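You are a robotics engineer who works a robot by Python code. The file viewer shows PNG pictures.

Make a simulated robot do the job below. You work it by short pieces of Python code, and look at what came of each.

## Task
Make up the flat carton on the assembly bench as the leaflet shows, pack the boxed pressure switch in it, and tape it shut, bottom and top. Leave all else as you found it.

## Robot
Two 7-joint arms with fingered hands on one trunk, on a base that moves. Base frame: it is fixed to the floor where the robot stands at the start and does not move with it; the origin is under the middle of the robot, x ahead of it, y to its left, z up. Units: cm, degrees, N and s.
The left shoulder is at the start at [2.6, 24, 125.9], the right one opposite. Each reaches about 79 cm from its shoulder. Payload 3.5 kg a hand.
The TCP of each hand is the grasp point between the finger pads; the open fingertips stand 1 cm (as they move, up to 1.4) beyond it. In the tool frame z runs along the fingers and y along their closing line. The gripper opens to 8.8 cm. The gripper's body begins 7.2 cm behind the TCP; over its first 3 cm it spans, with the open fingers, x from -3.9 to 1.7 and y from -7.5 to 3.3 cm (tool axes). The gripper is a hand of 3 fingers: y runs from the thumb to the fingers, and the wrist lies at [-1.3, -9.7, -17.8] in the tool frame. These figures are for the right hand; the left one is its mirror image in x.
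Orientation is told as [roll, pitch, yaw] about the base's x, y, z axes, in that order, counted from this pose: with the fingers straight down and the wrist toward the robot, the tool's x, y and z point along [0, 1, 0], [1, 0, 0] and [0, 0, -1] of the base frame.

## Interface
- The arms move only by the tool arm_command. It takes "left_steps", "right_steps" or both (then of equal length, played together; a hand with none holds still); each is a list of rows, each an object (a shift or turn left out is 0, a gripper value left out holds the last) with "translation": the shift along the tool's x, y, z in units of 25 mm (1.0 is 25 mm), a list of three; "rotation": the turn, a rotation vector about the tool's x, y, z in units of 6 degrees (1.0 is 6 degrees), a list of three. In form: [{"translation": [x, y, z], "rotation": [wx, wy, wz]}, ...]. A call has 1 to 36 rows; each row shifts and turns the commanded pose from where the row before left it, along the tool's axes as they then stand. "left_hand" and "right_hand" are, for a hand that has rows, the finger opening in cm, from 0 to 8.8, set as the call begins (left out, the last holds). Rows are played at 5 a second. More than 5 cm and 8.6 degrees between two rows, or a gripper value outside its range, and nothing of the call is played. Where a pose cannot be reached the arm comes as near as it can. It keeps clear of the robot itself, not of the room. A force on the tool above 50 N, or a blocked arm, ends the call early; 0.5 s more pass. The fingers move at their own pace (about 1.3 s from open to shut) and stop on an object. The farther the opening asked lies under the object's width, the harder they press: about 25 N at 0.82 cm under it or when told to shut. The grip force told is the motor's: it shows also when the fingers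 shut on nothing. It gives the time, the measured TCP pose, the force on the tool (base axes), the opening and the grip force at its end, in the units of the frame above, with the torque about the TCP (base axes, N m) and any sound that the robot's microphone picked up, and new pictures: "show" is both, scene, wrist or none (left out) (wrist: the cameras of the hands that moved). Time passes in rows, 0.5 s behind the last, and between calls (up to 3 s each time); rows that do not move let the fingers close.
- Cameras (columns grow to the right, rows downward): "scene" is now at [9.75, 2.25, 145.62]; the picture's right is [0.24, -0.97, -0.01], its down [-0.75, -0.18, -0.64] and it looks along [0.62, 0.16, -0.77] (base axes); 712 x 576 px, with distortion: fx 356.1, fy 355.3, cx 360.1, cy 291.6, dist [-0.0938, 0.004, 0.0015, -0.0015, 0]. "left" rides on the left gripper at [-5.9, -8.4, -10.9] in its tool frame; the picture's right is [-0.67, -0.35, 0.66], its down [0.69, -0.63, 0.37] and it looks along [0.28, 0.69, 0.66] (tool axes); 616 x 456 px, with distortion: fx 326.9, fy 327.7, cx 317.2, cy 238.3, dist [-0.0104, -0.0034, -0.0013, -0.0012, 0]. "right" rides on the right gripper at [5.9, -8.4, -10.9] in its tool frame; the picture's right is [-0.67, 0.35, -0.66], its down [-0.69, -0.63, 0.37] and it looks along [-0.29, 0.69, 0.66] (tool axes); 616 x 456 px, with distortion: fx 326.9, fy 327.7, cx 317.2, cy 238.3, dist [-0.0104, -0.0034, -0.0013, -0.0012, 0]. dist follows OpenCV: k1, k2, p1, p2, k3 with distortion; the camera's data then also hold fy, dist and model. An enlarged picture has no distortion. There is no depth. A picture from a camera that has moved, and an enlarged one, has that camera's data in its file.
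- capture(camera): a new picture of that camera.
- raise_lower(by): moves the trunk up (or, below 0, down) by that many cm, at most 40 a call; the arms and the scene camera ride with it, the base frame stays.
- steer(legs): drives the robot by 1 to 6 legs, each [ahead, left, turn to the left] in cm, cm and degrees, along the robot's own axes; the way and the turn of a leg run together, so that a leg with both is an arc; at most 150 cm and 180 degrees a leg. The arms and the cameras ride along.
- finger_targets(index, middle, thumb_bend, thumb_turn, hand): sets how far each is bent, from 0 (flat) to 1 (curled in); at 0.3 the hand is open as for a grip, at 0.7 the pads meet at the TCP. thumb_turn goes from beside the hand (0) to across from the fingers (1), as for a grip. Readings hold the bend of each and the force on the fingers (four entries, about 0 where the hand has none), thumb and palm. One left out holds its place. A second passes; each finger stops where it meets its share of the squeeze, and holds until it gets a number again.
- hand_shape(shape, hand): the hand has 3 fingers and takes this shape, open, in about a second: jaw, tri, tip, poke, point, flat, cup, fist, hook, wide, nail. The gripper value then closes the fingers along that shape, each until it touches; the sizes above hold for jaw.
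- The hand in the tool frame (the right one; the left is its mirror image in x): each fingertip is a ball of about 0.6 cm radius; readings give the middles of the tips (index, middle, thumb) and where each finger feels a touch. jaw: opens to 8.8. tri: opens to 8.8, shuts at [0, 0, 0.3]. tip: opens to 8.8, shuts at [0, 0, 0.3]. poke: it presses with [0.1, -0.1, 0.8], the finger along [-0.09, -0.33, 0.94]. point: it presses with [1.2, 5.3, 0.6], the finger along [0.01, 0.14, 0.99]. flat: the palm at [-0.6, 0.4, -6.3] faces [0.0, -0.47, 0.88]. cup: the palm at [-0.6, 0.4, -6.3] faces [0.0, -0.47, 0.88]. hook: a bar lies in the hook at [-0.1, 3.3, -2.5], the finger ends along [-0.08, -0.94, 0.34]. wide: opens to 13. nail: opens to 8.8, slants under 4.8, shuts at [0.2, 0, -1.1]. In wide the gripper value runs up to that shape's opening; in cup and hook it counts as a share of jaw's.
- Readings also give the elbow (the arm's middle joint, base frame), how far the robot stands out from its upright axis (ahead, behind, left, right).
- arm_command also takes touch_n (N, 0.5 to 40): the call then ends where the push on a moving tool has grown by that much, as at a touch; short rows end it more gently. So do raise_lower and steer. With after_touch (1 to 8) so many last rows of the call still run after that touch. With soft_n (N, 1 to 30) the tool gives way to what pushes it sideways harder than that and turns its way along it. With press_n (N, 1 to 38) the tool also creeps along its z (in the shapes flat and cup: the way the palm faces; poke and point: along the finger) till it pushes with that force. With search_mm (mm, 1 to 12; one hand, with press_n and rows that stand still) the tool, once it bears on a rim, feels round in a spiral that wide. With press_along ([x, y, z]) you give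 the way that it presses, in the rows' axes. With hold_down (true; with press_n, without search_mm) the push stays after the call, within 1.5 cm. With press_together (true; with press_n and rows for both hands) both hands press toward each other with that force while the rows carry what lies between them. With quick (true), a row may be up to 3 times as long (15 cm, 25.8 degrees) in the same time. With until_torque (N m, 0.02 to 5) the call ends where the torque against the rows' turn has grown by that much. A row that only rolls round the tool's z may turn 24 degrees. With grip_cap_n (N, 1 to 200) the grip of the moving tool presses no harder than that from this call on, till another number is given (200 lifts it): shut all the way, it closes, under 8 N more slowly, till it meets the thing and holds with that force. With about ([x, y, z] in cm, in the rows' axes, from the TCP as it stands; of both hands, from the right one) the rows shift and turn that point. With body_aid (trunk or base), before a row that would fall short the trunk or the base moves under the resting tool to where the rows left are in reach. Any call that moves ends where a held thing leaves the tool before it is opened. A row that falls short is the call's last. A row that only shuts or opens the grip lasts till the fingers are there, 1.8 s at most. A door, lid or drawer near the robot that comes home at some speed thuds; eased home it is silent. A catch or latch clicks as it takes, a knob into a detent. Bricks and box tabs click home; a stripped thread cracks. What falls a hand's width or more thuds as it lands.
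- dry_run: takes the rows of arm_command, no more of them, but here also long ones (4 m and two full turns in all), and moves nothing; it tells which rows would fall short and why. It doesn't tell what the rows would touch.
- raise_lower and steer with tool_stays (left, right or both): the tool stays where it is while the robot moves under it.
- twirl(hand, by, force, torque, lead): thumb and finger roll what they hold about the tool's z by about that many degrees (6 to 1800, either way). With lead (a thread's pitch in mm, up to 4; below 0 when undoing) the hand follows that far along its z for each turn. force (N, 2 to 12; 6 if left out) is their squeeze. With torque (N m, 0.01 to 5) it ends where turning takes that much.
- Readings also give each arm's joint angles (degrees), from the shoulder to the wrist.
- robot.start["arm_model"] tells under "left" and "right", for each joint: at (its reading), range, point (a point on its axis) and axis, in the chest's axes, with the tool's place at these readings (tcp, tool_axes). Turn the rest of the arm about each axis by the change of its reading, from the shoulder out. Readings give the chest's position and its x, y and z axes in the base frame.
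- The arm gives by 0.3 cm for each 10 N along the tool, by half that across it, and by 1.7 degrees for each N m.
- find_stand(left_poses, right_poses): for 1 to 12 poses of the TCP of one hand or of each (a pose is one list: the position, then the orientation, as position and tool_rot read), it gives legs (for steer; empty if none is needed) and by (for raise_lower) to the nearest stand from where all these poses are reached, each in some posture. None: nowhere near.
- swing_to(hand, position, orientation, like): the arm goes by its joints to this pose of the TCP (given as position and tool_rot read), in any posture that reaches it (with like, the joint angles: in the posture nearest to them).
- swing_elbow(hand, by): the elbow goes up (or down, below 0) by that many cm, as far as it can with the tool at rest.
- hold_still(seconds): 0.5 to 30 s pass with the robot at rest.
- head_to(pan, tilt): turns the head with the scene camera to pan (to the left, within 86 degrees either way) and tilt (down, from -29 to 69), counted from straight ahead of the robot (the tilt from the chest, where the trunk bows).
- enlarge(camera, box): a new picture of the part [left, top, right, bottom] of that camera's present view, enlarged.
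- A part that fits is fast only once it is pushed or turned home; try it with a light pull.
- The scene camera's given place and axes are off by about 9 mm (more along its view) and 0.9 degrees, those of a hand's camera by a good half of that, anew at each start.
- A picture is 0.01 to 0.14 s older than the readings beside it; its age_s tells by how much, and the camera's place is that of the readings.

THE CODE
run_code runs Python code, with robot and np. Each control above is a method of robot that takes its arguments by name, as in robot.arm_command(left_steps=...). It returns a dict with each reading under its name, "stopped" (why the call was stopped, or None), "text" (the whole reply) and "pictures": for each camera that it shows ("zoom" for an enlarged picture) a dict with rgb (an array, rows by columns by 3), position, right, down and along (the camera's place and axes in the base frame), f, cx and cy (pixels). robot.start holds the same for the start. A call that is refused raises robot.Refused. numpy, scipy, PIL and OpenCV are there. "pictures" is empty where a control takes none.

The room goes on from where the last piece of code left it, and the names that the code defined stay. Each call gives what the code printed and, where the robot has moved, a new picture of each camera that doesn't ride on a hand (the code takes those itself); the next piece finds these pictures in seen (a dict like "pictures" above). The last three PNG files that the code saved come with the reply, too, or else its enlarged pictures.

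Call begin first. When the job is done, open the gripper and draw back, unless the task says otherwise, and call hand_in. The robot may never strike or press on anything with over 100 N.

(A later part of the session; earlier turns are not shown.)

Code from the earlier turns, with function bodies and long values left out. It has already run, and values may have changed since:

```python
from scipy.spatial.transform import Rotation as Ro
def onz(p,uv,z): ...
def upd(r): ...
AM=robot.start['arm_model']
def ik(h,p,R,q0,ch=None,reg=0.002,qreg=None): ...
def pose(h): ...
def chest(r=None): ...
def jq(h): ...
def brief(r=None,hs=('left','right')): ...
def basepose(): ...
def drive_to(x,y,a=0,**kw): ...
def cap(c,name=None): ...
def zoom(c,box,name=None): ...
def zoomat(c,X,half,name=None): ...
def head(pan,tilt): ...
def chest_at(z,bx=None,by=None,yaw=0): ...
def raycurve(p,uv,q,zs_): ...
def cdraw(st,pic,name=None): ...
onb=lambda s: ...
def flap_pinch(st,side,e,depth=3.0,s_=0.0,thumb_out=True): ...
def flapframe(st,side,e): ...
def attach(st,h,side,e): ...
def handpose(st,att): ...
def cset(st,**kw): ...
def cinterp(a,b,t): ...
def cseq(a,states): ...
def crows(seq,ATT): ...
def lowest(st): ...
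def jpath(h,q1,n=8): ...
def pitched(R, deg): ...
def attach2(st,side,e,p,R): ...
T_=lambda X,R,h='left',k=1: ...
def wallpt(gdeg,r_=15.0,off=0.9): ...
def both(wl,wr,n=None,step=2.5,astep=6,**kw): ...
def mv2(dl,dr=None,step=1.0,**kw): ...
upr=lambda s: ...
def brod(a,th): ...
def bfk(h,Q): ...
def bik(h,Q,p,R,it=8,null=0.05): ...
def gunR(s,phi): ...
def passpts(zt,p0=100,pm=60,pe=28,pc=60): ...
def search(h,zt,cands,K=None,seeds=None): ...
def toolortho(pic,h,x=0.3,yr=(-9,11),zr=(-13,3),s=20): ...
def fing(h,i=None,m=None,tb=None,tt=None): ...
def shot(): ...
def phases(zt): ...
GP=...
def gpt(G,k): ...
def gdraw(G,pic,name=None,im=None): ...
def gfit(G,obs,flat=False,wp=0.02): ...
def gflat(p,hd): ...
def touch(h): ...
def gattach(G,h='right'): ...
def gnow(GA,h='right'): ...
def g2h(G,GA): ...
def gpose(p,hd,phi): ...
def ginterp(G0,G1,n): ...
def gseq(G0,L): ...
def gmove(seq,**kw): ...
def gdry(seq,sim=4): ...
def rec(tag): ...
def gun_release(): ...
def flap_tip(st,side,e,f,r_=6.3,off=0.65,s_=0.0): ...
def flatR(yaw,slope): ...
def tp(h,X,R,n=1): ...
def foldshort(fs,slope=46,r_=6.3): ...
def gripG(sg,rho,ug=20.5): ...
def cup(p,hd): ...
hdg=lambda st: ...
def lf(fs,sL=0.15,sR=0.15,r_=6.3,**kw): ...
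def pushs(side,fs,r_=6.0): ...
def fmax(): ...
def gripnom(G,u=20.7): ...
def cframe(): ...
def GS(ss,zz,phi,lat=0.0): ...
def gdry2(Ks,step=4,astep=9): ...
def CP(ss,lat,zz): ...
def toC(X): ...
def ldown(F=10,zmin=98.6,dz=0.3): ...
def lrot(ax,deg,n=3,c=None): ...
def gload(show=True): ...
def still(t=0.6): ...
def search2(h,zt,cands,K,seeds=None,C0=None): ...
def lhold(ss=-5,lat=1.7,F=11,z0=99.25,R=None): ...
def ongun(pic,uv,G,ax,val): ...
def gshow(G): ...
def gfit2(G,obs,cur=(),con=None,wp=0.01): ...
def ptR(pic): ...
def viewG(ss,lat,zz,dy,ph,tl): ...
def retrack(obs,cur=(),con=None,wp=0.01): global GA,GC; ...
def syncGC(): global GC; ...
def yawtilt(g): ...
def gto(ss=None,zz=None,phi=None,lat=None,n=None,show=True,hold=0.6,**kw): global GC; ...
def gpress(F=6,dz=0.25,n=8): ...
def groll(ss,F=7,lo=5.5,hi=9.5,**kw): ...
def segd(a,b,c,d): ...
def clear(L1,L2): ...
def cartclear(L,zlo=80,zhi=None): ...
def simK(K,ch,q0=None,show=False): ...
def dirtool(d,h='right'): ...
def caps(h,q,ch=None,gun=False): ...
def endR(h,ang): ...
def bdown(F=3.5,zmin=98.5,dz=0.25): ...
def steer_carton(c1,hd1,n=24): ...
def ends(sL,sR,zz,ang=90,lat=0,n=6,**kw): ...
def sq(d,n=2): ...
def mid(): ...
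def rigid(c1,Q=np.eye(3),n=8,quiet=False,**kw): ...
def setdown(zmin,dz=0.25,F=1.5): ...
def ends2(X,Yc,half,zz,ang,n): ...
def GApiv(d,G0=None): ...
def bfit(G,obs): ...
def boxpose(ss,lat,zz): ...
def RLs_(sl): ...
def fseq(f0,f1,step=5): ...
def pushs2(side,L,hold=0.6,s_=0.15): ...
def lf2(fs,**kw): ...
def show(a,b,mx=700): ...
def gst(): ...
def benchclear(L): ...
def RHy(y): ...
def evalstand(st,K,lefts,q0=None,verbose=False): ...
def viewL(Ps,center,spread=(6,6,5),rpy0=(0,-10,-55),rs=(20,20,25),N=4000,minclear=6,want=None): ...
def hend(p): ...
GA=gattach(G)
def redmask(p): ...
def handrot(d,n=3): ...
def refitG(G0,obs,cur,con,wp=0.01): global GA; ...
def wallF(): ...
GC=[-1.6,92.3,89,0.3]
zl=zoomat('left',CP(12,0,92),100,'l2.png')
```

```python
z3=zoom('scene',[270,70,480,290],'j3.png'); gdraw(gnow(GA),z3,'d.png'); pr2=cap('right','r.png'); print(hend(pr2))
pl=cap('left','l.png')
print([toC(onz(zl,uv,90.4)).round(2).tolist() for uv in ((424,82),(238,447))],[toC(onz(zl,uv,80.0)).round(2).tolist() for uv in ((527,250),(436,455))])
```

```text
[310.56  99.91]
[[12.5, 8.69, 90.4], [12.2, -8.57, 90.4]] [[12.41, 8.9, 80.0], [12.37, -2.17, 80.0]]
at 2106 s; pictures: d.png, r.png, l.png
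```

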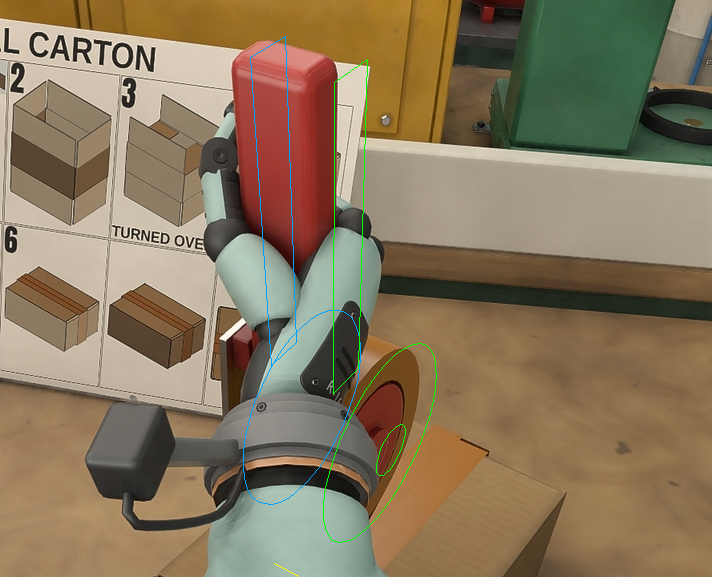

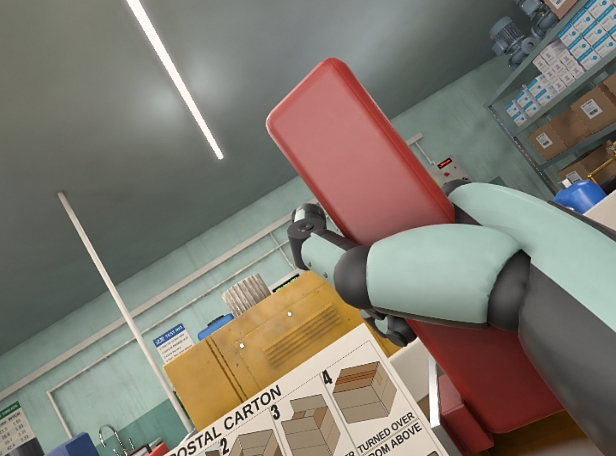

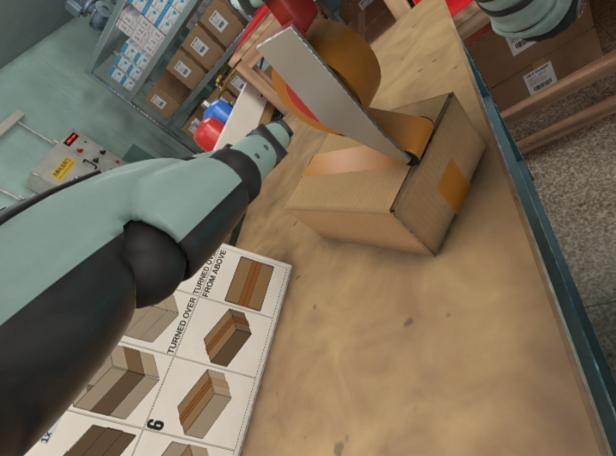

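```python
GAold=GA
G=retrack([(zl,(292,284),'rollerb'),(zl,(337,180),'roller'),(pl,(258,47),'plateo'),(pl,(292,26),'pto'),(z3,(385,441),'hub')],con=lambda g:[(g[0][2]-91.6)*1.0],wp=0.005); print(GC, yawtilt(G))
gdraw(G,zl,'d.png'); gdraw(G,z3,'d2.png')
KN=[(12.4,92.5,80),(14,93.5,55),(15.5,92.5,30),(15.5,89,10),(13.6,88.5,3),(13.6,86.2,2),(14.2,86.2,30),(14.5,86.2,58)]
RH2=flatR(-90,16)
wl=tp('left',CP(0,-3.5,91),RH2)
for st in ((11.6,12.5,112,21.6),(12,16,106,11),(15,16,110,11),(12,10,110,22),(15,22,112,0),(15,22,106,0),(15,22,104,0),(12,20,104,11),(14,24,108,0)):
    ch=chest_at(st[2],st[0],st[1],st[3]); m,cc,out=simK(KN,ch)
    ql,e=ik('left',wl[0],wl[1],jq('left'),ch,qreg=[55,45,-35,70,110,-60,-10]); Ll=caps('left',ql,ch)
    Ls=[caps('right',q,ch,gun=True) for q in out]
    print(st,m,cc,min(benchclear(L[:4]) for L in Ls),out[0].round(0),out[5].round(0),'L',ql.round(0),round(e,2),min(clear(L,Ll) for L in Ls))
```

```text
res [-0.19 -0.06 -0.22 -0.25 -0.03  0.33 -0.1  -0.09 -0.21  0.49 -0.04 -0.23
 -0.11] d [ 0.1  -0.01 -0.21  0.49  1.82  4.83]
roller [11.54  0.63 91.49] phi 85.2 axis yaw 5.0 tilt 0.7
[np.float64(11.538160863819808), np.float64(91.48608852062061), np.float64(85.19682771208856), np.float64(0.6302613711276289)] (np.float64(5.010511779914599), np.float64(0.6660798952521239))
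(11.6, 12.5, 112, 21.6) 11 (np.float64(7.6), 'fore') (np.float64(5.8), 'upper') [ 40.   4. -30. 121. -50. -76. 139.] [  40.   15.  -72.   81. -120.  -83.  161.] L [ 93.   2. -53.  11. 144. -94. -65.] 3.58 (np.float64(-7.3), 'fist', 'upper')
(12, 16, 106, 11) 19 (np.float64(6.1), 'fore') (np.float64(3.1), 'upper') [ 54.  -2. -29. 123. -40. -77. 127.] [  49.   17.  -76.   96. -119.  -71.  153.] L [ 85.  21. -37.  49. 128. -97. -37.] 0.0 (np.float64(-0.6), 'fist', 'upper')
(15, 16, 110, 11) 15 (np.float64(6.9), 'fore') (np.float64(4.3), 'upper') [ 44.  -1. -36. 124. -47. -76. 134.] [  43.   13.  -80.   89. -121.  -78.  157.] L [ 76.  22. -39.  56. 126. -93. -38.] 0.0 (np.float64(1.3), 'fist', 'upper')
(12, 10, 110, 22) 16 (np.float64(6.8), 'fore') (np.float64(3.7), 'upper') [ 46.   1. -30. 119. -50. -79. 136.] [  44.   13.  -73.   83. -118.  -79.  156.] L [ 95.   4. -52.  11. 145. -99. -63.] 2.69 (np.float64(-8.6), 'fist', 'upper')
(15, 22, 112, 0) 1 (np.float64(9.3), 'fore') (np.float64(7.3), 'fore') [ 41.   1. -39. 123. -44. -68. 137.] [  41.   13.  -82.   85. -126.  -83.  171.] L [ 66.  31. -40.  69. 120. -82. -33.] 0.0 (np.float64(5.6), 'fist', 'upper')
(15, 22, 106, 0) 15 (np.float64(6.4), 'fore') (np.float64(4.6), 'upper') [ 52.  -4. -34. 127. -34. -75. 125.] [  49.   18.  -82.  101. -122.  -71.  157.] L [ 73.  38. -40.  79. 123. -84. -22.] 0.0 (np.float64(4.1), 'fist', 'upper')
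(15, 22, 104, 0) 14 (np.float64(5.4), 'fore') (np.float64(3.1), 'upper') [ 56.  -5. -32. 128. -31. -78. 122.] [  52.   19.  -82.  106. -120.  -67.  153.] L [ 76.  40. -39.  82. 124. -85. -19.] 0.0 (np.float64(3.5), 'fist', 'upper')
(12, 20, 104, 11) 12 (np.float64(4.9), 'fore') (np.float64(2.0), 'upper') [ 55.   1. -25. 131. -31. -80. 121.] [  48.   25.  -75.  108. -119.  -67.  150.] L [ 88.  19. -38.  51. 126. -95. -32.] 0.0 (np.float64(1.5), 'fist', 'upper')
(14, 24, 108, 0) 7 (np.float64(7.7), 'fore') (np.float64(7.3), 'fore') [ 48.   1. -33. 127. -34. -71. 128.] [  45.   20.  -81.   98. -125.  -75.  165.] L [ 73.  32. -40.  72. 121. -83. -26.] 0.0 (np.float64(5.8), 'fist', 'upper')
at 2106 s; pictures: r.png, d.png, d2.png
```

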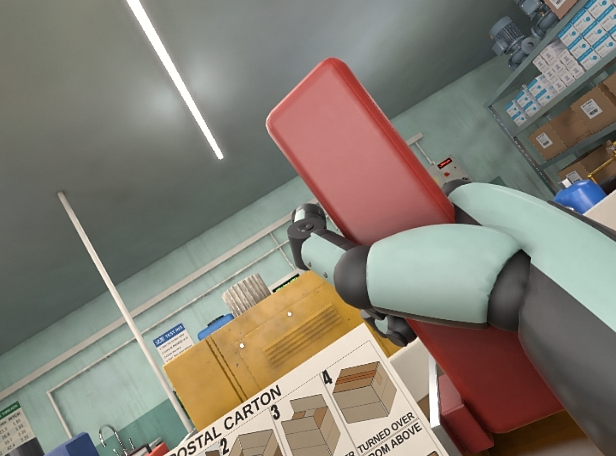

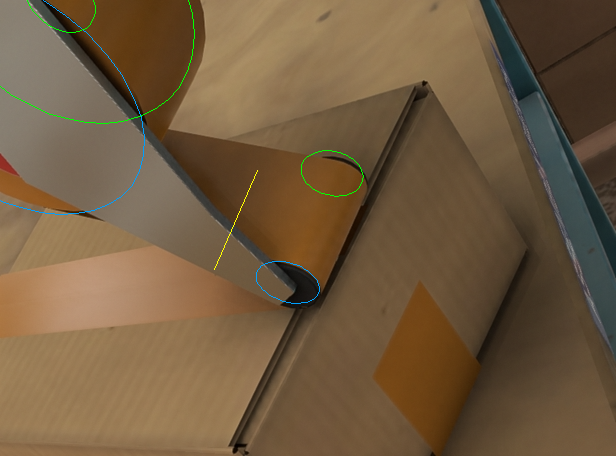

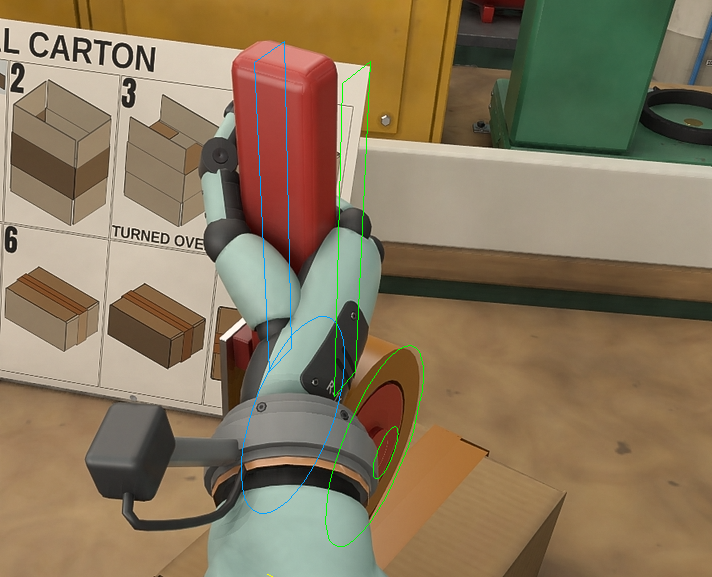

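```python
gto(zz=GC[1]+1.1)
g=gnow(GA); gmove(gseq(g,[(GS(12.0,92.7,72,0.3),7)]),quiet=True); still(0.6); syncGC(); gload(); print(GC,jq('right').round(0))
for st in ((11.6,12.5,112,21.6),(12,13,110,11),(13,17.5,110,11),(15,22,110,0),(15,22,106,0)):
    ch=chest_at(st[2],st[0],st[1],st[3]); p,R=pose('right'); q,e=ik('right',p,R,jq('right'),ch); p,R=pose('left'); ql,e2=ik('left',p,R,jq('left'),ch)
    print(st,q.round(0),round(e,2),ql.round(0),round(e2,2),benchclear(caps('right',q,ch,gun=True)[:4]),cartclear(caps('right',q,ch,gun=True)))
pl=cap('left','l.png'); zl=zoomat('left',CP(12,0,92),100,'l2.png'); gdraw(gnow(GA),zl,'d.png')
```

```text
roller [11.29  0.4  92.43] phi 84.9 Fr [-0.2 -0.1  0.9] F [-0.2 -0.4  0.8] M [ 0.03  0.04 -0.02] | L [-0.5 -0.1  0.2] ff [40.7, 15.2, 0.0, 0.2, 36.3, 51.4]  []
      j [ 41.  10. -26. 125. -37. -78. 140.] elbow [15. 27. 87.]
roller [12.04  0.59 92.77] phi 71.9 Fr [ 0.1 -0.   0.8] F [ 0.5 -0.   0.7] M [0.03 0.01 0.  ] | L [-0.2 -0.4 -0.2] ff [41.3, 15.1, 0.0, 0.0, 34.8, 51.0]  []
[np.float64(12.042035919238417), np.float64(92.7681248254449), np.float64(71.93046814873225), np.float64(0.5917710151743885)] [ 42.  11. -37. 123. -53. -80. 141.]
(11.6, 12.5, 112, 21.6) [ 42.  11. -37. 122. -53. -80. 142.] 0.0 [  79.   47.  -34.   71.  140. -103.  -14.] 0.0 (np.float64(6.2), 'upper') (np.float64(7.6), 'fore')
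(12, 13, 110, 11) [ 50.   3. -41. 116. -51. -78. 141.] 0.0 [  69.   66.  -26.   87.  144. -100.   -7.] 0.0 (np.float64(7.0), 'upper') (np.float64(8.0), 'fore')
(13, 17.5, 110, 11) [ 46.   8. -40. 125. -47. -78. 138.] 0.0 [ 69.  65. -27.  95. 139. -94.  -2.] 0.0 (np.float64(5.9), 'upper') (np.float64(7.4), 'fore')
(15, 22, 110, 0) [ 47.   7. -45. 126. -44. -74. 138.] 0.0 [ 48.  78.  -9. 113. 138. -87.   7.] 0.0 (np.float64(7.6), 'upper') (np.float64(8.3), 'fore')
(15, 22, 106, 0) [ 55.   4. -41. 129. -37. -78. 130.] 0.0 [ 56.  84.  -8. 113. 144. -89.   9.] 0.0 (np.float64(4.0), 'upper') (np.float64(6.1), 'fore')
at 2110 s; pictures: scene, l.png, l2.png, d.png
```

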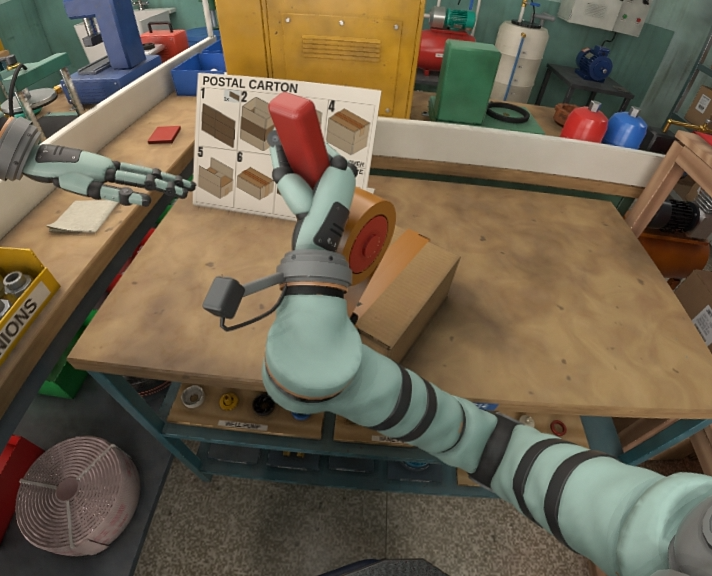

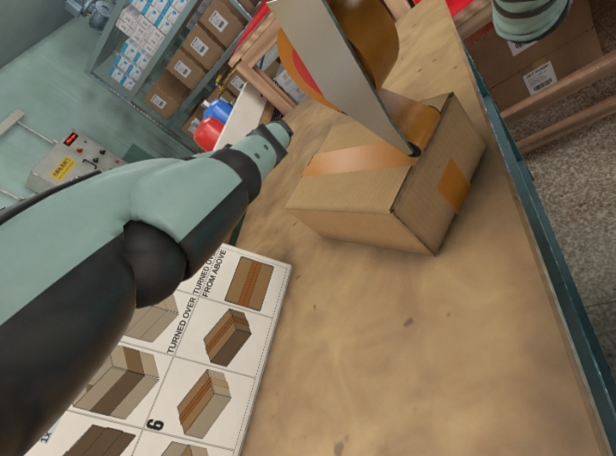

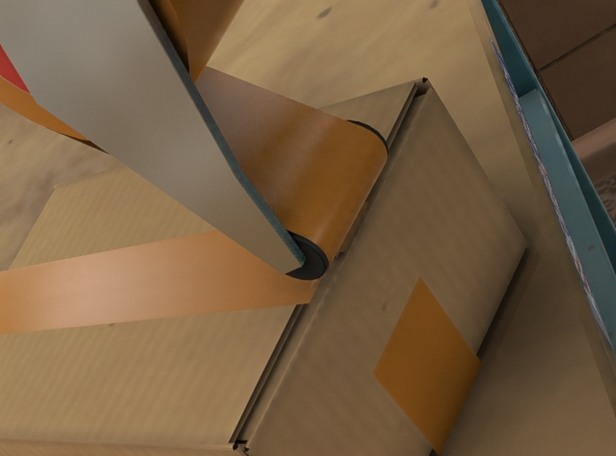

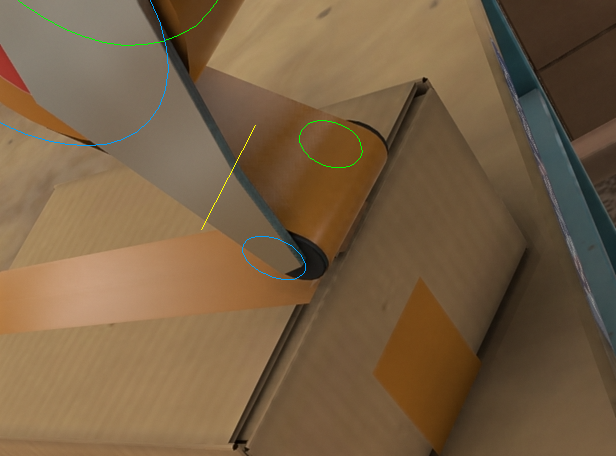

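```python
drive_to(12,13,11,tool_stays='both'); drive_to(13,17.5,11,tool_stays='both'); print(jq('right'))
drive_to(15,22,0,tool_stays='both'); gload(); syncGC(); print(GC, chest()[0])
upd(robot.raise_lower(by=107-chest()[0][2],tool_stays='both')); brief(); syncGC(); print(GC,cartclear(caps('right',jq('right'),gun=True)),benchclear(caps('right',jq('right'),gun=True)[:4]))
head(-5,42)
pl=cap('left','l.png'); zl=zoomat('left',CP(12,0,92),100,'l2.png'); gdraw(gnow(GA),zl,'d.png')
```

```text
base (array([11.57, 12.91]), 11.3) None
base (array([13.21, 17.85]), 11.2) None
[ 42.2   9.8 -41.7 125.  -50.5 -76.5 141. ]
base (array([15.01, 22.16]), 0.3000000000000007) None
roller [11.62  0.68 92.6 ] phi 71.8 Fr [-0.1 -0.1  1.4] F [0.5 0.5 1.5] M [0.04 0.06 0.01] | L [-0.   0.1  0.4] ff [41.3, 14.5, 0.0, 0.0, 33.6, 49.5]  []
[np.float64(11.61822122908009), np.float64(92.59503553996507), np.float64(71.83908244707112), np.float64(0.6794866891445758)] [ 17.63  21.8  111.98]
t=2119.7 stopped=None
 left: p=[ 60.31  45.37 104.95] rpy=[ -2.   -9.7 -63.9] F=[-0.6  0.   0.1] M=[ 0.02  0.03 -0.01] w=8.07 g=0.1 ff=[0.0, 0.0, 0.0, 0.1, 0.0, 0.0] j=[ 56  88 -11 115 145 -83   6] elb=[ 36.  73. 109.]
 right: p=[ 61.41  24.92 115.92] rpy=[106.9 -36.4 -61.4] F=[-0.1  0.  -4.2] M=[ 0.26 -0.03  0.02] w=2.94 g=69.3 ff=[40.9, 14.3, 0.1, 0.0, 33.3, 49.6] j=[ 53   3 -41 130 -39 -76 129] elb=[44.  2. 83.]
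  > stops so far: 3, the hardest at 52 N
[np.float64(11.676063775722207), np.float64(92.80992683323235), np.float64(71.79859082593836), np.float64(0.8154910252454329)] (np.float64(6.4), 'fore') (np.float64(4.3), 'upper')
at 2121 s; pictures: scene, l.png, l2.png, d.png
```

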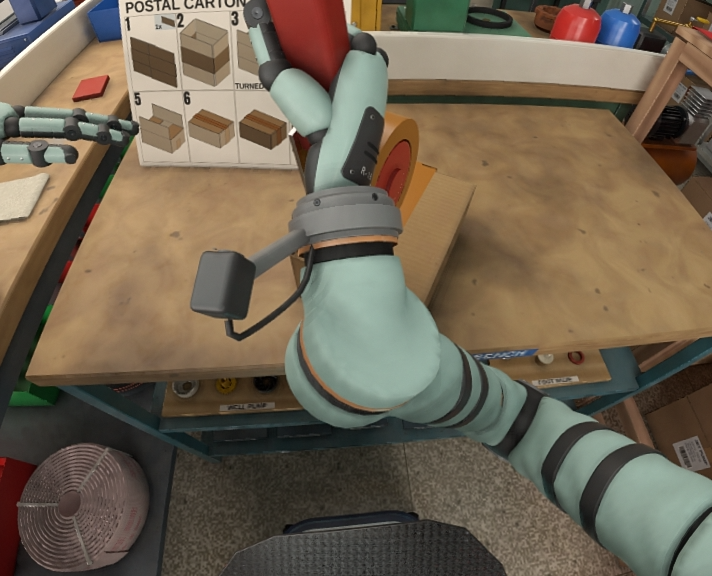

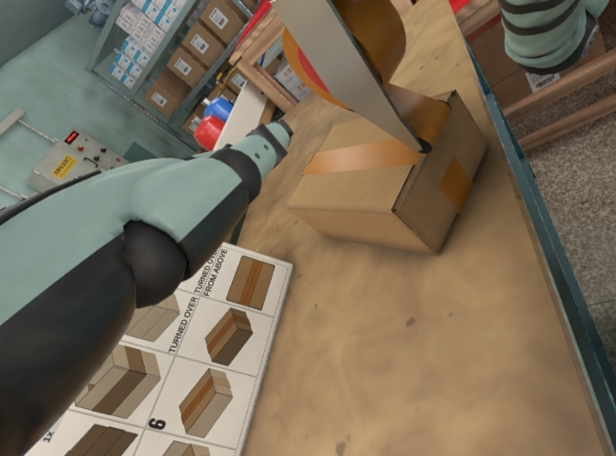

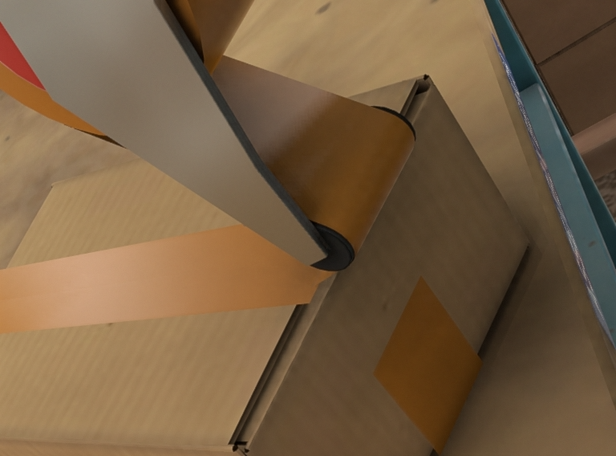

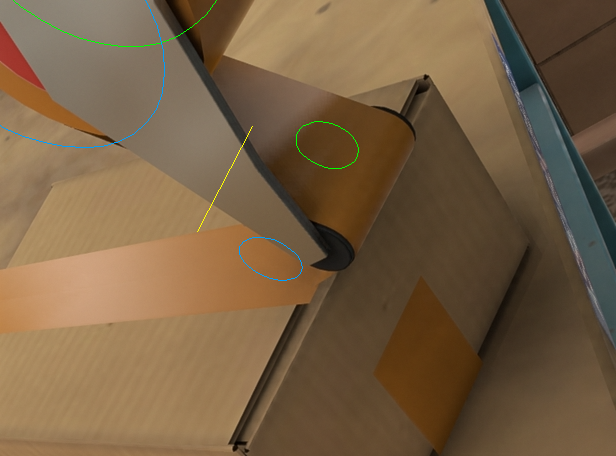

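```python
gst()
pl=cap('left','l.png'); zl=zoomat('left',CP(12,0,92),100,'l2.png')
z3=zoom('scene',[230,0,500,230],'j3.png'); pr2=cap('right','r.png')
```

```text
['right_touch: [[1.0, 2.07, -6.38], [-0.74, -1.2, -4.12], [2.39, -0.92, -3.9]]'] [0.92, 0.93, 0.88, 0.65] [[0.51, -1.01, -3.71], [-0.79, -1.27, -3.89], [3.5, 1.39, -1.57]]
   ff [40.9, 14.2, 0.0, 0.0, 33.3, 49.3] [312. 107.] F [-1.   0.6 -3.6] M [ 0.21 -0.03  0.  ]
at 2122 s; pictures: scene, l2.png, j3.png, r.png
```

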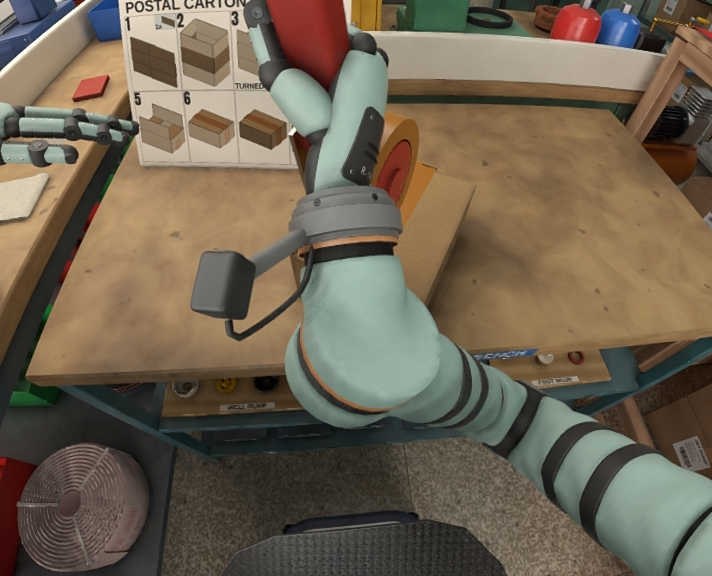

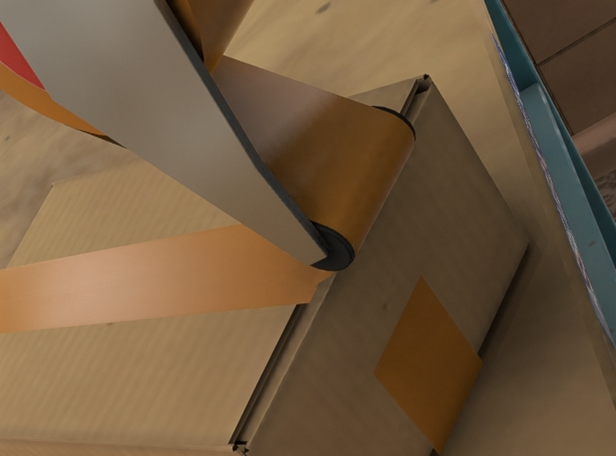

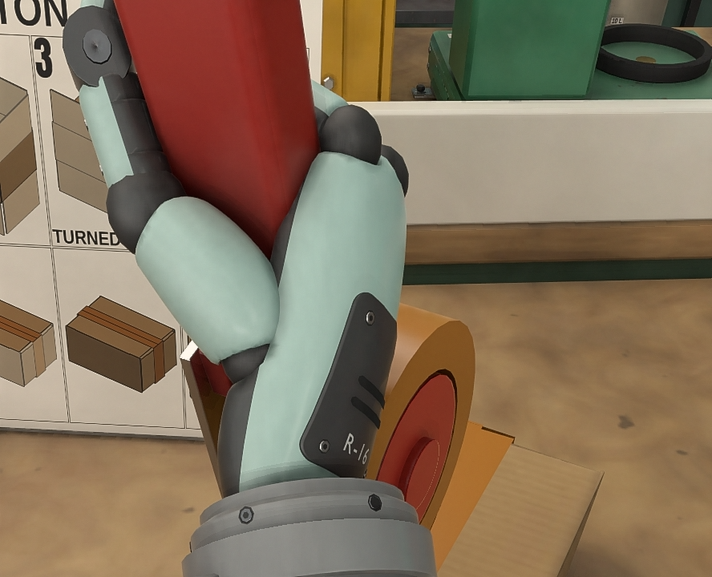

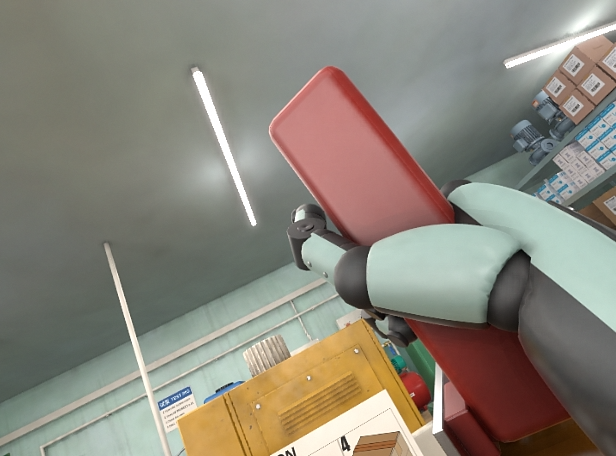

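```python
def pivot():
    g=gnow(GA); p,R=pose('right'); pn,Rn=gripnom(g); return np.degrees(Ro.from_matrix(g[1].T@R@Rn.T@g[1]).as_rotvec()).round(1)
print(pivot())
G=retrack([(zl,(325,246),'rollerb'),(zl,(385,131),'roller'),(z3,(424,470),'hub')],wp=0.01); print(GC,pivot())
gdraw(G,zl,'d.png')
g=gnow(GA); gmove(gseq(g,[(GS(14.3,93.0,62,0.2),7)]),quiet=True); still(0.6); syncGC(); gload(); gst()
gto(15,93,48); gst()
pl=cap('left','l.png'); zl=zoomat('left',CP(13,0,92),100,'l2.png'); gdraw(gnow(GA),zl,'d2.png')
```

```text
[  2.7 -24.8  21.5]
res [ 0.05  0.15 -0.01 -0.07  0.07 -0.04 -0.02 -0.02] d [ 0.26  0.12  0.11  2.58  6.31 -1.08]
roller [14.03  0.9  92.61] phi 78.7 axis yaw -0.8 tilt 1.6
[np.float64(14.025176362360018), np.float64(92.60923587913909), np.float64(78.68799083417636), np.float64(0.9009673130840892)] [  5.5 -24.3  27.8]
roller [14.31  0.25 92.94] phi 62.0 Fr [-0.1  0.3  0. ] F [ 0.5  0.7 -0.1] M [ 0.07  0.03 -0.01] | L [ 0.5 -0.5 -0.8] ff [42.1, 14.2, 0.0, 0.0, 33.0, 50.3]  []
['right_touch: [[0.95, 1.98, -6.44], [-0.71, -1.16, -4.1], [2.43, -0.85, -3.87]]'] [0.92, 0.93, 0.88, 0.65] [[0.51, -1.01, -3.71], [-0.69, -1.31, -3.81], [3.5, 1.39, -1.57]]
   ff [42.0, 14.3, 0.1, 0.1, 33.0, 50.3] [340. 115.] F [-0.4 -0.2 -3.7] M [0.32 0.08 0.  ]
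roller [15.05  0.24 93.03] phi 48.0 Fr [-0.2  0.1  0.2] F [-0.7  0.8  0.7] M [0.03 0.05 0.01] | L [-0.3 -0.9  0.7] ff [42.9, 13.8, 0.0, 0.1, 32.6, 50.0]  []
      j [ 58.  12. -65. 128. -68. -72. 134.] elbow [13. 25. 85.]
['right_touch: [[1.03, 1.96, -6.47], [-0.7, -1.23, -4.05], [2.4, -0.85, -3.84]]'] [0.92, 0.94, 0.88, 0.64] [[0.51, -1.01, -3.71], [-0.68, -1.25, -3.89], [3.46, 1.52, -1.74]]
   ff [43.0, 13.9, 0.0, 0.0, 32.6, 50.0] [315. 112.] F [-0.  -0.7 -4.2] M [0.34 0.18 0.  ]
at 2128 s; pictures: scene, l.png, l2.png, d2.png
```

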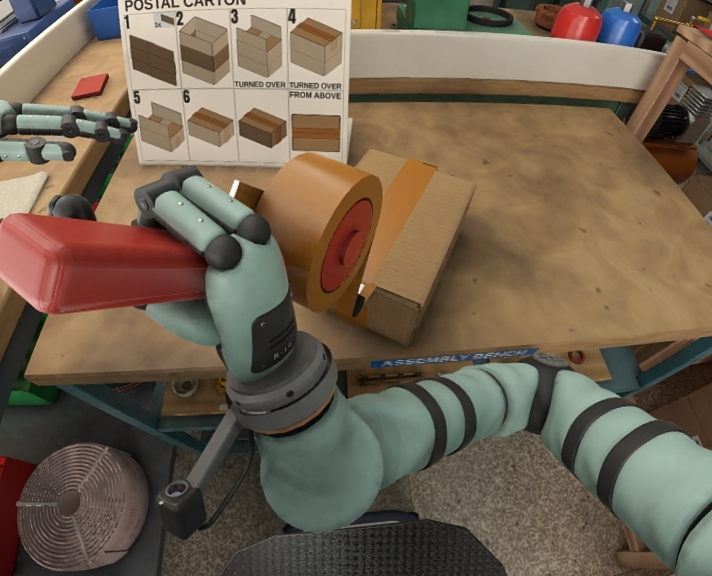

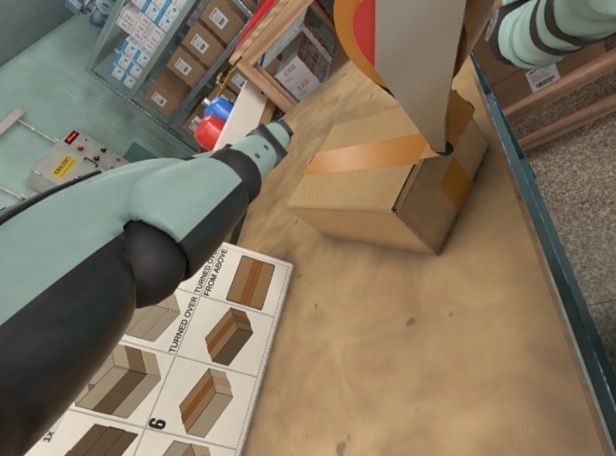

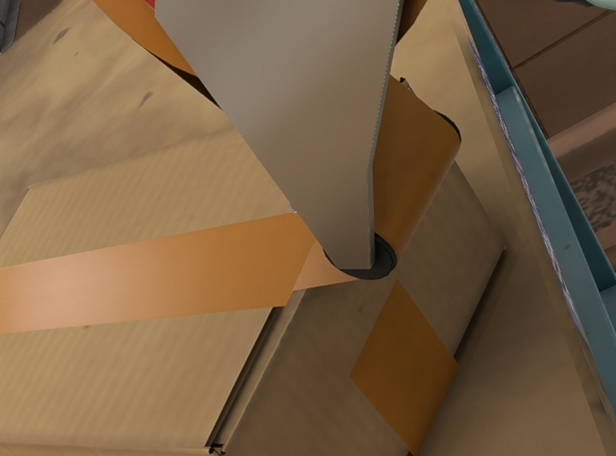

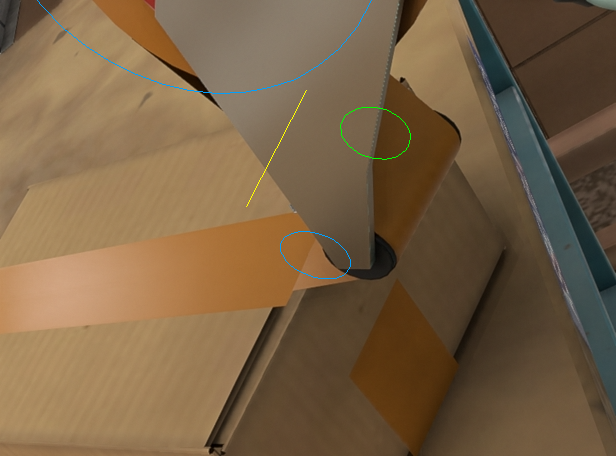

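```python
z3=zoom('scene',[0,120,420,460],'j3.png'); pr2=cap('right','r.png'); print(hend(pr2))
still(4); gload(); pl=cap('left'); zl2=zoomat('left',CP(13,0,92),100,'l2.png'); print(hend(cap('right')))
```

```text
[314.83 112.47]
roller [15.05  0.25 93.03] phi 48.0 Fr [-0.   0.1  0.1] F [ 0.4  0.6 -0.1] M [ 0.02  0.03 -0.01] | L [ 0.8 -0.4 -0.6] ff [43.0, 14.0, 0.1, 0.0, 32.5, 50.1]  []
[314.98 112.36]
at 2132 s; pictures: scene, j3.png, r.png, l2.png
```

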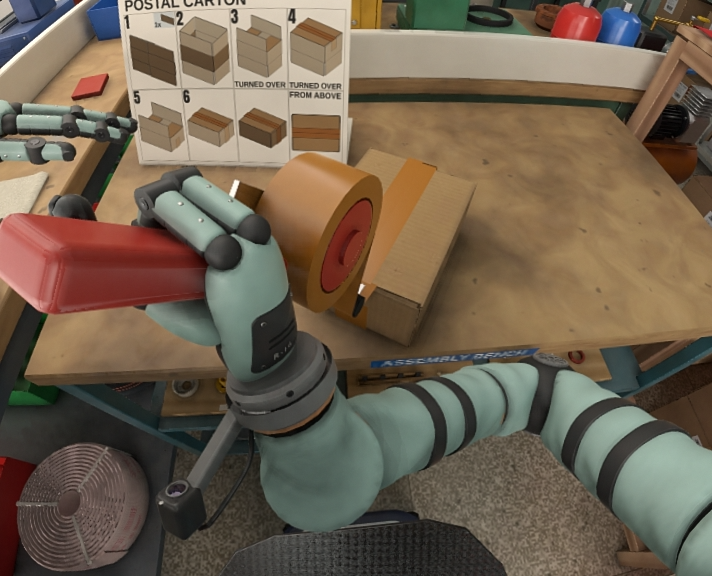

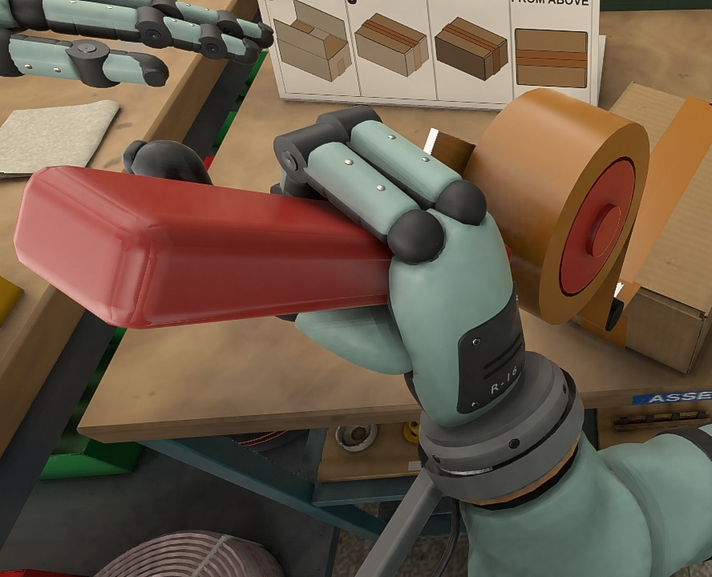

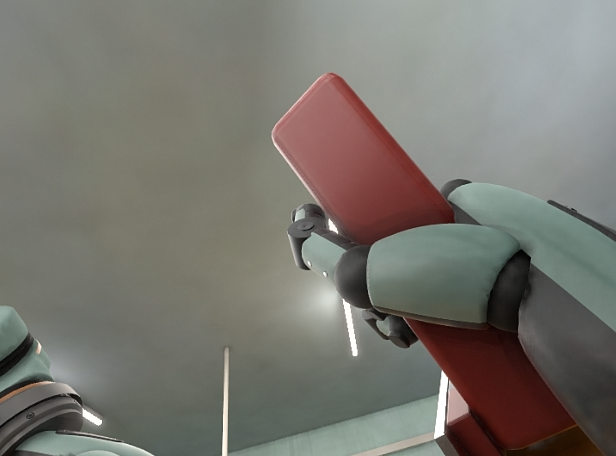

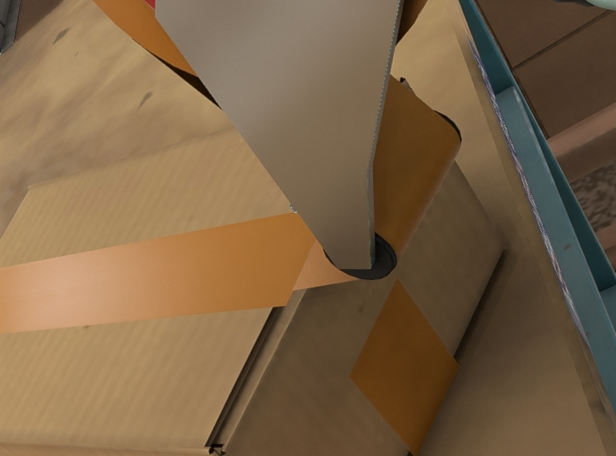

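```python
G=retrack([(zl2,(360,256),'rollerb'),(zl2,(428,135),'roller'),(z3,(606,231),'hub'),(z3,(613,314),'roller'),(z3,(430,128),'plateo')],wp=0.01); print(GC,pivot())
gdraw(G,zl2,'d.png'); gdraw(G,z3,'d2.png')
KN=[(16,92,40),(16,90,25),(13.6,88.5,20),(13.6,86.2,20),(13.6,86.2,10),(13.6,86.2,0),(14.2,86.2,30),(14.5,86.2,58)]
m,cc,out=simK(KN,chest(),show=True)
print([benchclear(caps('right',q,gun=True)[:4]) for q in out]); print(AM['right']['range'])
for cz in (104,100):
    ch=chest_at(cz,15,22,0); m,cc,out=simK(KN,ch,show=True); print([benchclear(caps('right',q,ch,gun=True)[:4]) for q in out])
```

```text
res [ 0.08  0.08 -0.01 -0.02  0.11 -0.51  0.09  0.35  0.32 -0.32 -0.05 -0.66
 -0.42  0.74] d [-0.37 -0.03  0.27  3.31  2.9  -1.24]
roller [16.68  0.27 92.51] phi 52.2 axis yaw -1.4 tilt -1.4
[np.float64(16.682332733252057), np.float64(92.50827709674601), np.float64(52.211821298483436), np.float64(0.2652479926231192)] [  6.7 -22.3  31.8]
(16, 92, 40) [ 56.  14. -69. 125. -82. -63. 135.] (np.float64(7.4), 'fore') 0.0
(16, 90, 25) [  55.   17.  -78.  119. -100.  -61.  141.] (np.float64(7.7), 'fore') 0.0
(13.6, 88.5, 20) [  54.   21.  -77.  115. -109.  -61.  149.] (np.float64(6.8), 'fore') 0.0
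(13.6, 86.2, 20) [  50.   20.  -77.  111. -115.  -63.  154.] (np.float64(7.4), 'fore') 0.0
(13.6, 86.2, 10) [  51.   21.  -80.  107. -123.  -63.  155.] (np.float64(6.8), 'fore') 0.0
(13.6, 86.2, 0) [  53.   22.  -83.  103. -131.  -63.  156.] (np.float64(5.9), 'fore') 0.0
(14.2, 86.2, 30) [  43.   16.  -69.  115. -115.  -56.  155.] (np.float64(9.1), 'fore') 0.0
(14.5, 86.2, 58) [ 35.   7. -54. 123. -91. -48. 145.] (np.float64(9.6), 'fore') 0.0
[(np.float64(3.1), 'upper'), (np.float64(3.3), 'upper'), (np.float64(3.7), 'upper'), (np.float64(4.8), 'upper'), (np.float64(4.5), 'upper'), (np.float64(4.1), 'upper'), (np.float64(8.0), 'upper'), (np.float64(10.4), 'fore')]
[[-66.0, 170.0], [-23.0, 147.0], [-147.0, 147.0], [2.0, 144.0], [-164.0, 164.0], [-164.0, 164.0], [-172.0, 172.0]]
(16, 92, 40) [ 58.  13. -66. 128. -77. -60. 129.] (np.float64(7.0), 'fore') 0.0
(16, 90, 25) [ 57.  17. -75. 122. -96. -57. 136.] (np.float64(7.4), 'fore') 0.0
(13.6, 88.5, 20) [  56.   21.  -75.  119. -107.  -57.  145.] (np.float64(6.6), 'fore') 0.0
(13.6, 86.2, 20) [  52.   21.  -75.  116. -112.  -58.  150.] (np.float64(7.2), 'fore') 0.0
(13.6, 86.2, 10) [  54.   22.  -78.  112. -121.  -58.  152.] (np.float64(6.6), 'fore') 0.0
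(13.6, 86.2, 0) [  55.   24.  -82.  107. -129.  -59.  153.] (np.float64(5.7), 'fore') 0.0
(14.2, 86.2, 30) [  45.   16.  -67.  119. -113.  -51.  150.] (np.float64(8.9), 'fore') 0.0
(14.5, 86.2, 58) [ 38.   5. -51. 126. -86. -44. 137.] (np.float64(9.6), 'fore') 0.0
[(np.float64(2.0), 'upper'), (np.float64(2.2), 'upper'), (np.float64(2.6), 'upper'), (np.float64(4.0), 'upper'), (np.float64(3.5), 'upper'), (np.float64(3.0), 'upper'), (np.float64(7.4), 'upper'), (np.float64(9.8), 'fore')]
(16, 92, 40) [ 64.  10. -62. 132. -67. -58. 117.] (np.float64(5.4), 'fore') 0.0
(16, 90, 25) [ 62.  15. -71. 128. -88. -52. 124.] (np.float64(6.3), 'fore') 0.0
(13.6, 88.5, 20) [  60.   20.  -71.  125. -100.  -50.  134.] (np.float64(5.8), 'fore') 0.0
(13.6, 86.2, 20) [  56.   20.  -72.  122. -107.  -51.  140.] (np.float64(6.5), 'fore') 0.0
(13.6, 86.2, 10) [  58.   23.  -76.  119. -116.  -51.  142.] (np.float64(5.8), 'fore') 0.0
(13.6, 86.2, 0) [  60.   25.  -80.  116. -125.  -51.  145.] (np.float64(4.9), 'fore') 0.0
(14.2, 86.2, 30) [  48.   14.  -64.  125. -106.  -43.  138.] (np.float64(8.4), 'fore') 0.0
(14.5, 86.2, 58) [ 43.   0. -49. 130. -74. -42. 120.] (np.float64(9.1), 'fore') 0.0
[(np.float64(-0.3), 'upper'), (np.float64(0.2), 'upper'), (np.float64(0.6), 'upper'), (np.float64(2.1), 'upper'), (np.float64(1.4), 'upper'), (np.float64(0.6), 'upper'), (np.float64(5.9), 'upper'), (np.float64(8.5), 'fore')]
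at 2132 s; pictures: r.png, d.png, d2.png
```

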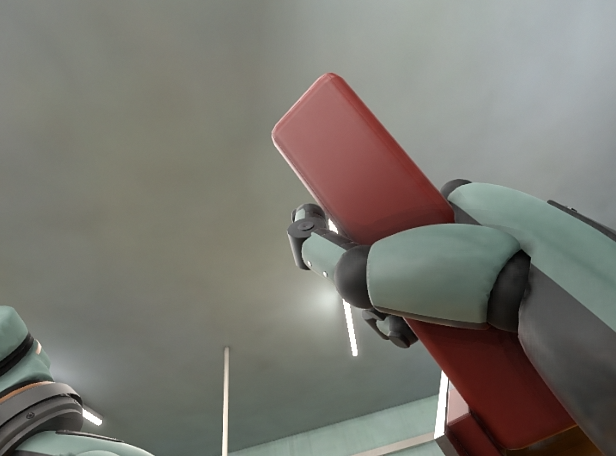

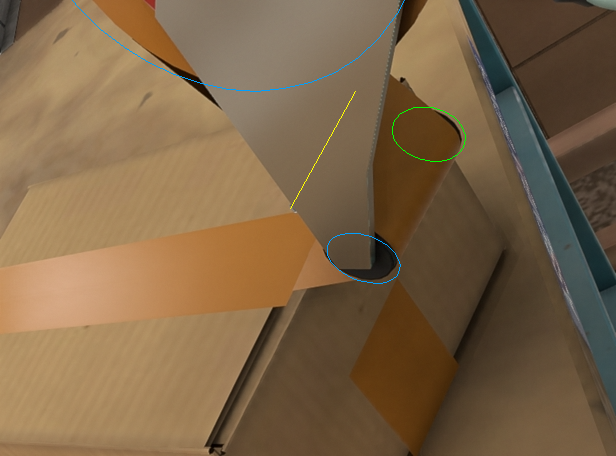

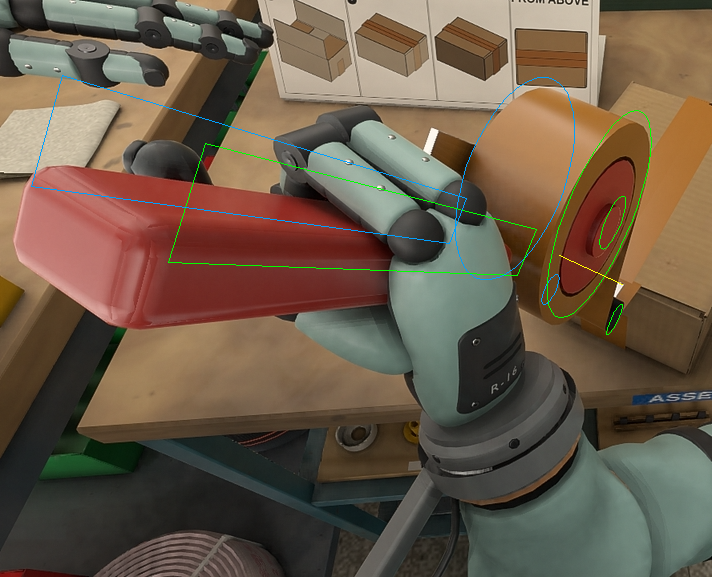

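```python
gto(15.8,92.5,38,lat=0.2); print(hend(cap('right')))
gto(15.8,92,24); print(hend(cap('right')), benchclear(caps('right',jq('right'),gun=True)[:4]))
pl=cap('left','l.png'); zl=zoomat('left',CP(16,0,92),130,'l2.png'); gdraw(gnow(GA),zl,'d2.png')
z3=zoom('scene',[100,180,450,463],'j3.png')
```

```text
roller [15.86  0.36 92.35] phi 38.2 Fr [0.2 0.1 0.2] F [ 0.6  0.2 -0.1] M [ 0.04 -0.01  0.01] | L [ 0.2 -0.5  0.1] ff [43.8, 13.7, 0.0, 0.0, 32.1, 49.4]  []
      j [ 62.  16. -73. 126. -78. -70. 135.] elbow [11. 26. 86.]
[315.17 117.21]
roller [15.6   0.21 91.86] phi 24.1 Fr [0.2 0.1 0. ] F [ 0.6  0.4 -0.5] M [ 0.02 -0.   -0.02] | L [-0.6 -0.1 -0.2] ff [44.4, 13.5, 0.0, 0.0, 31.8, 49.5]  []
      j [ 65.  19. -82. 121. -89. -70. 137.] elbow [10. 27. 88.]
[313.24 117.13] (np.float64(2.7), 'upper')
at 2137 s; pictures: scene, l2.png, d2.png, j3.png
```

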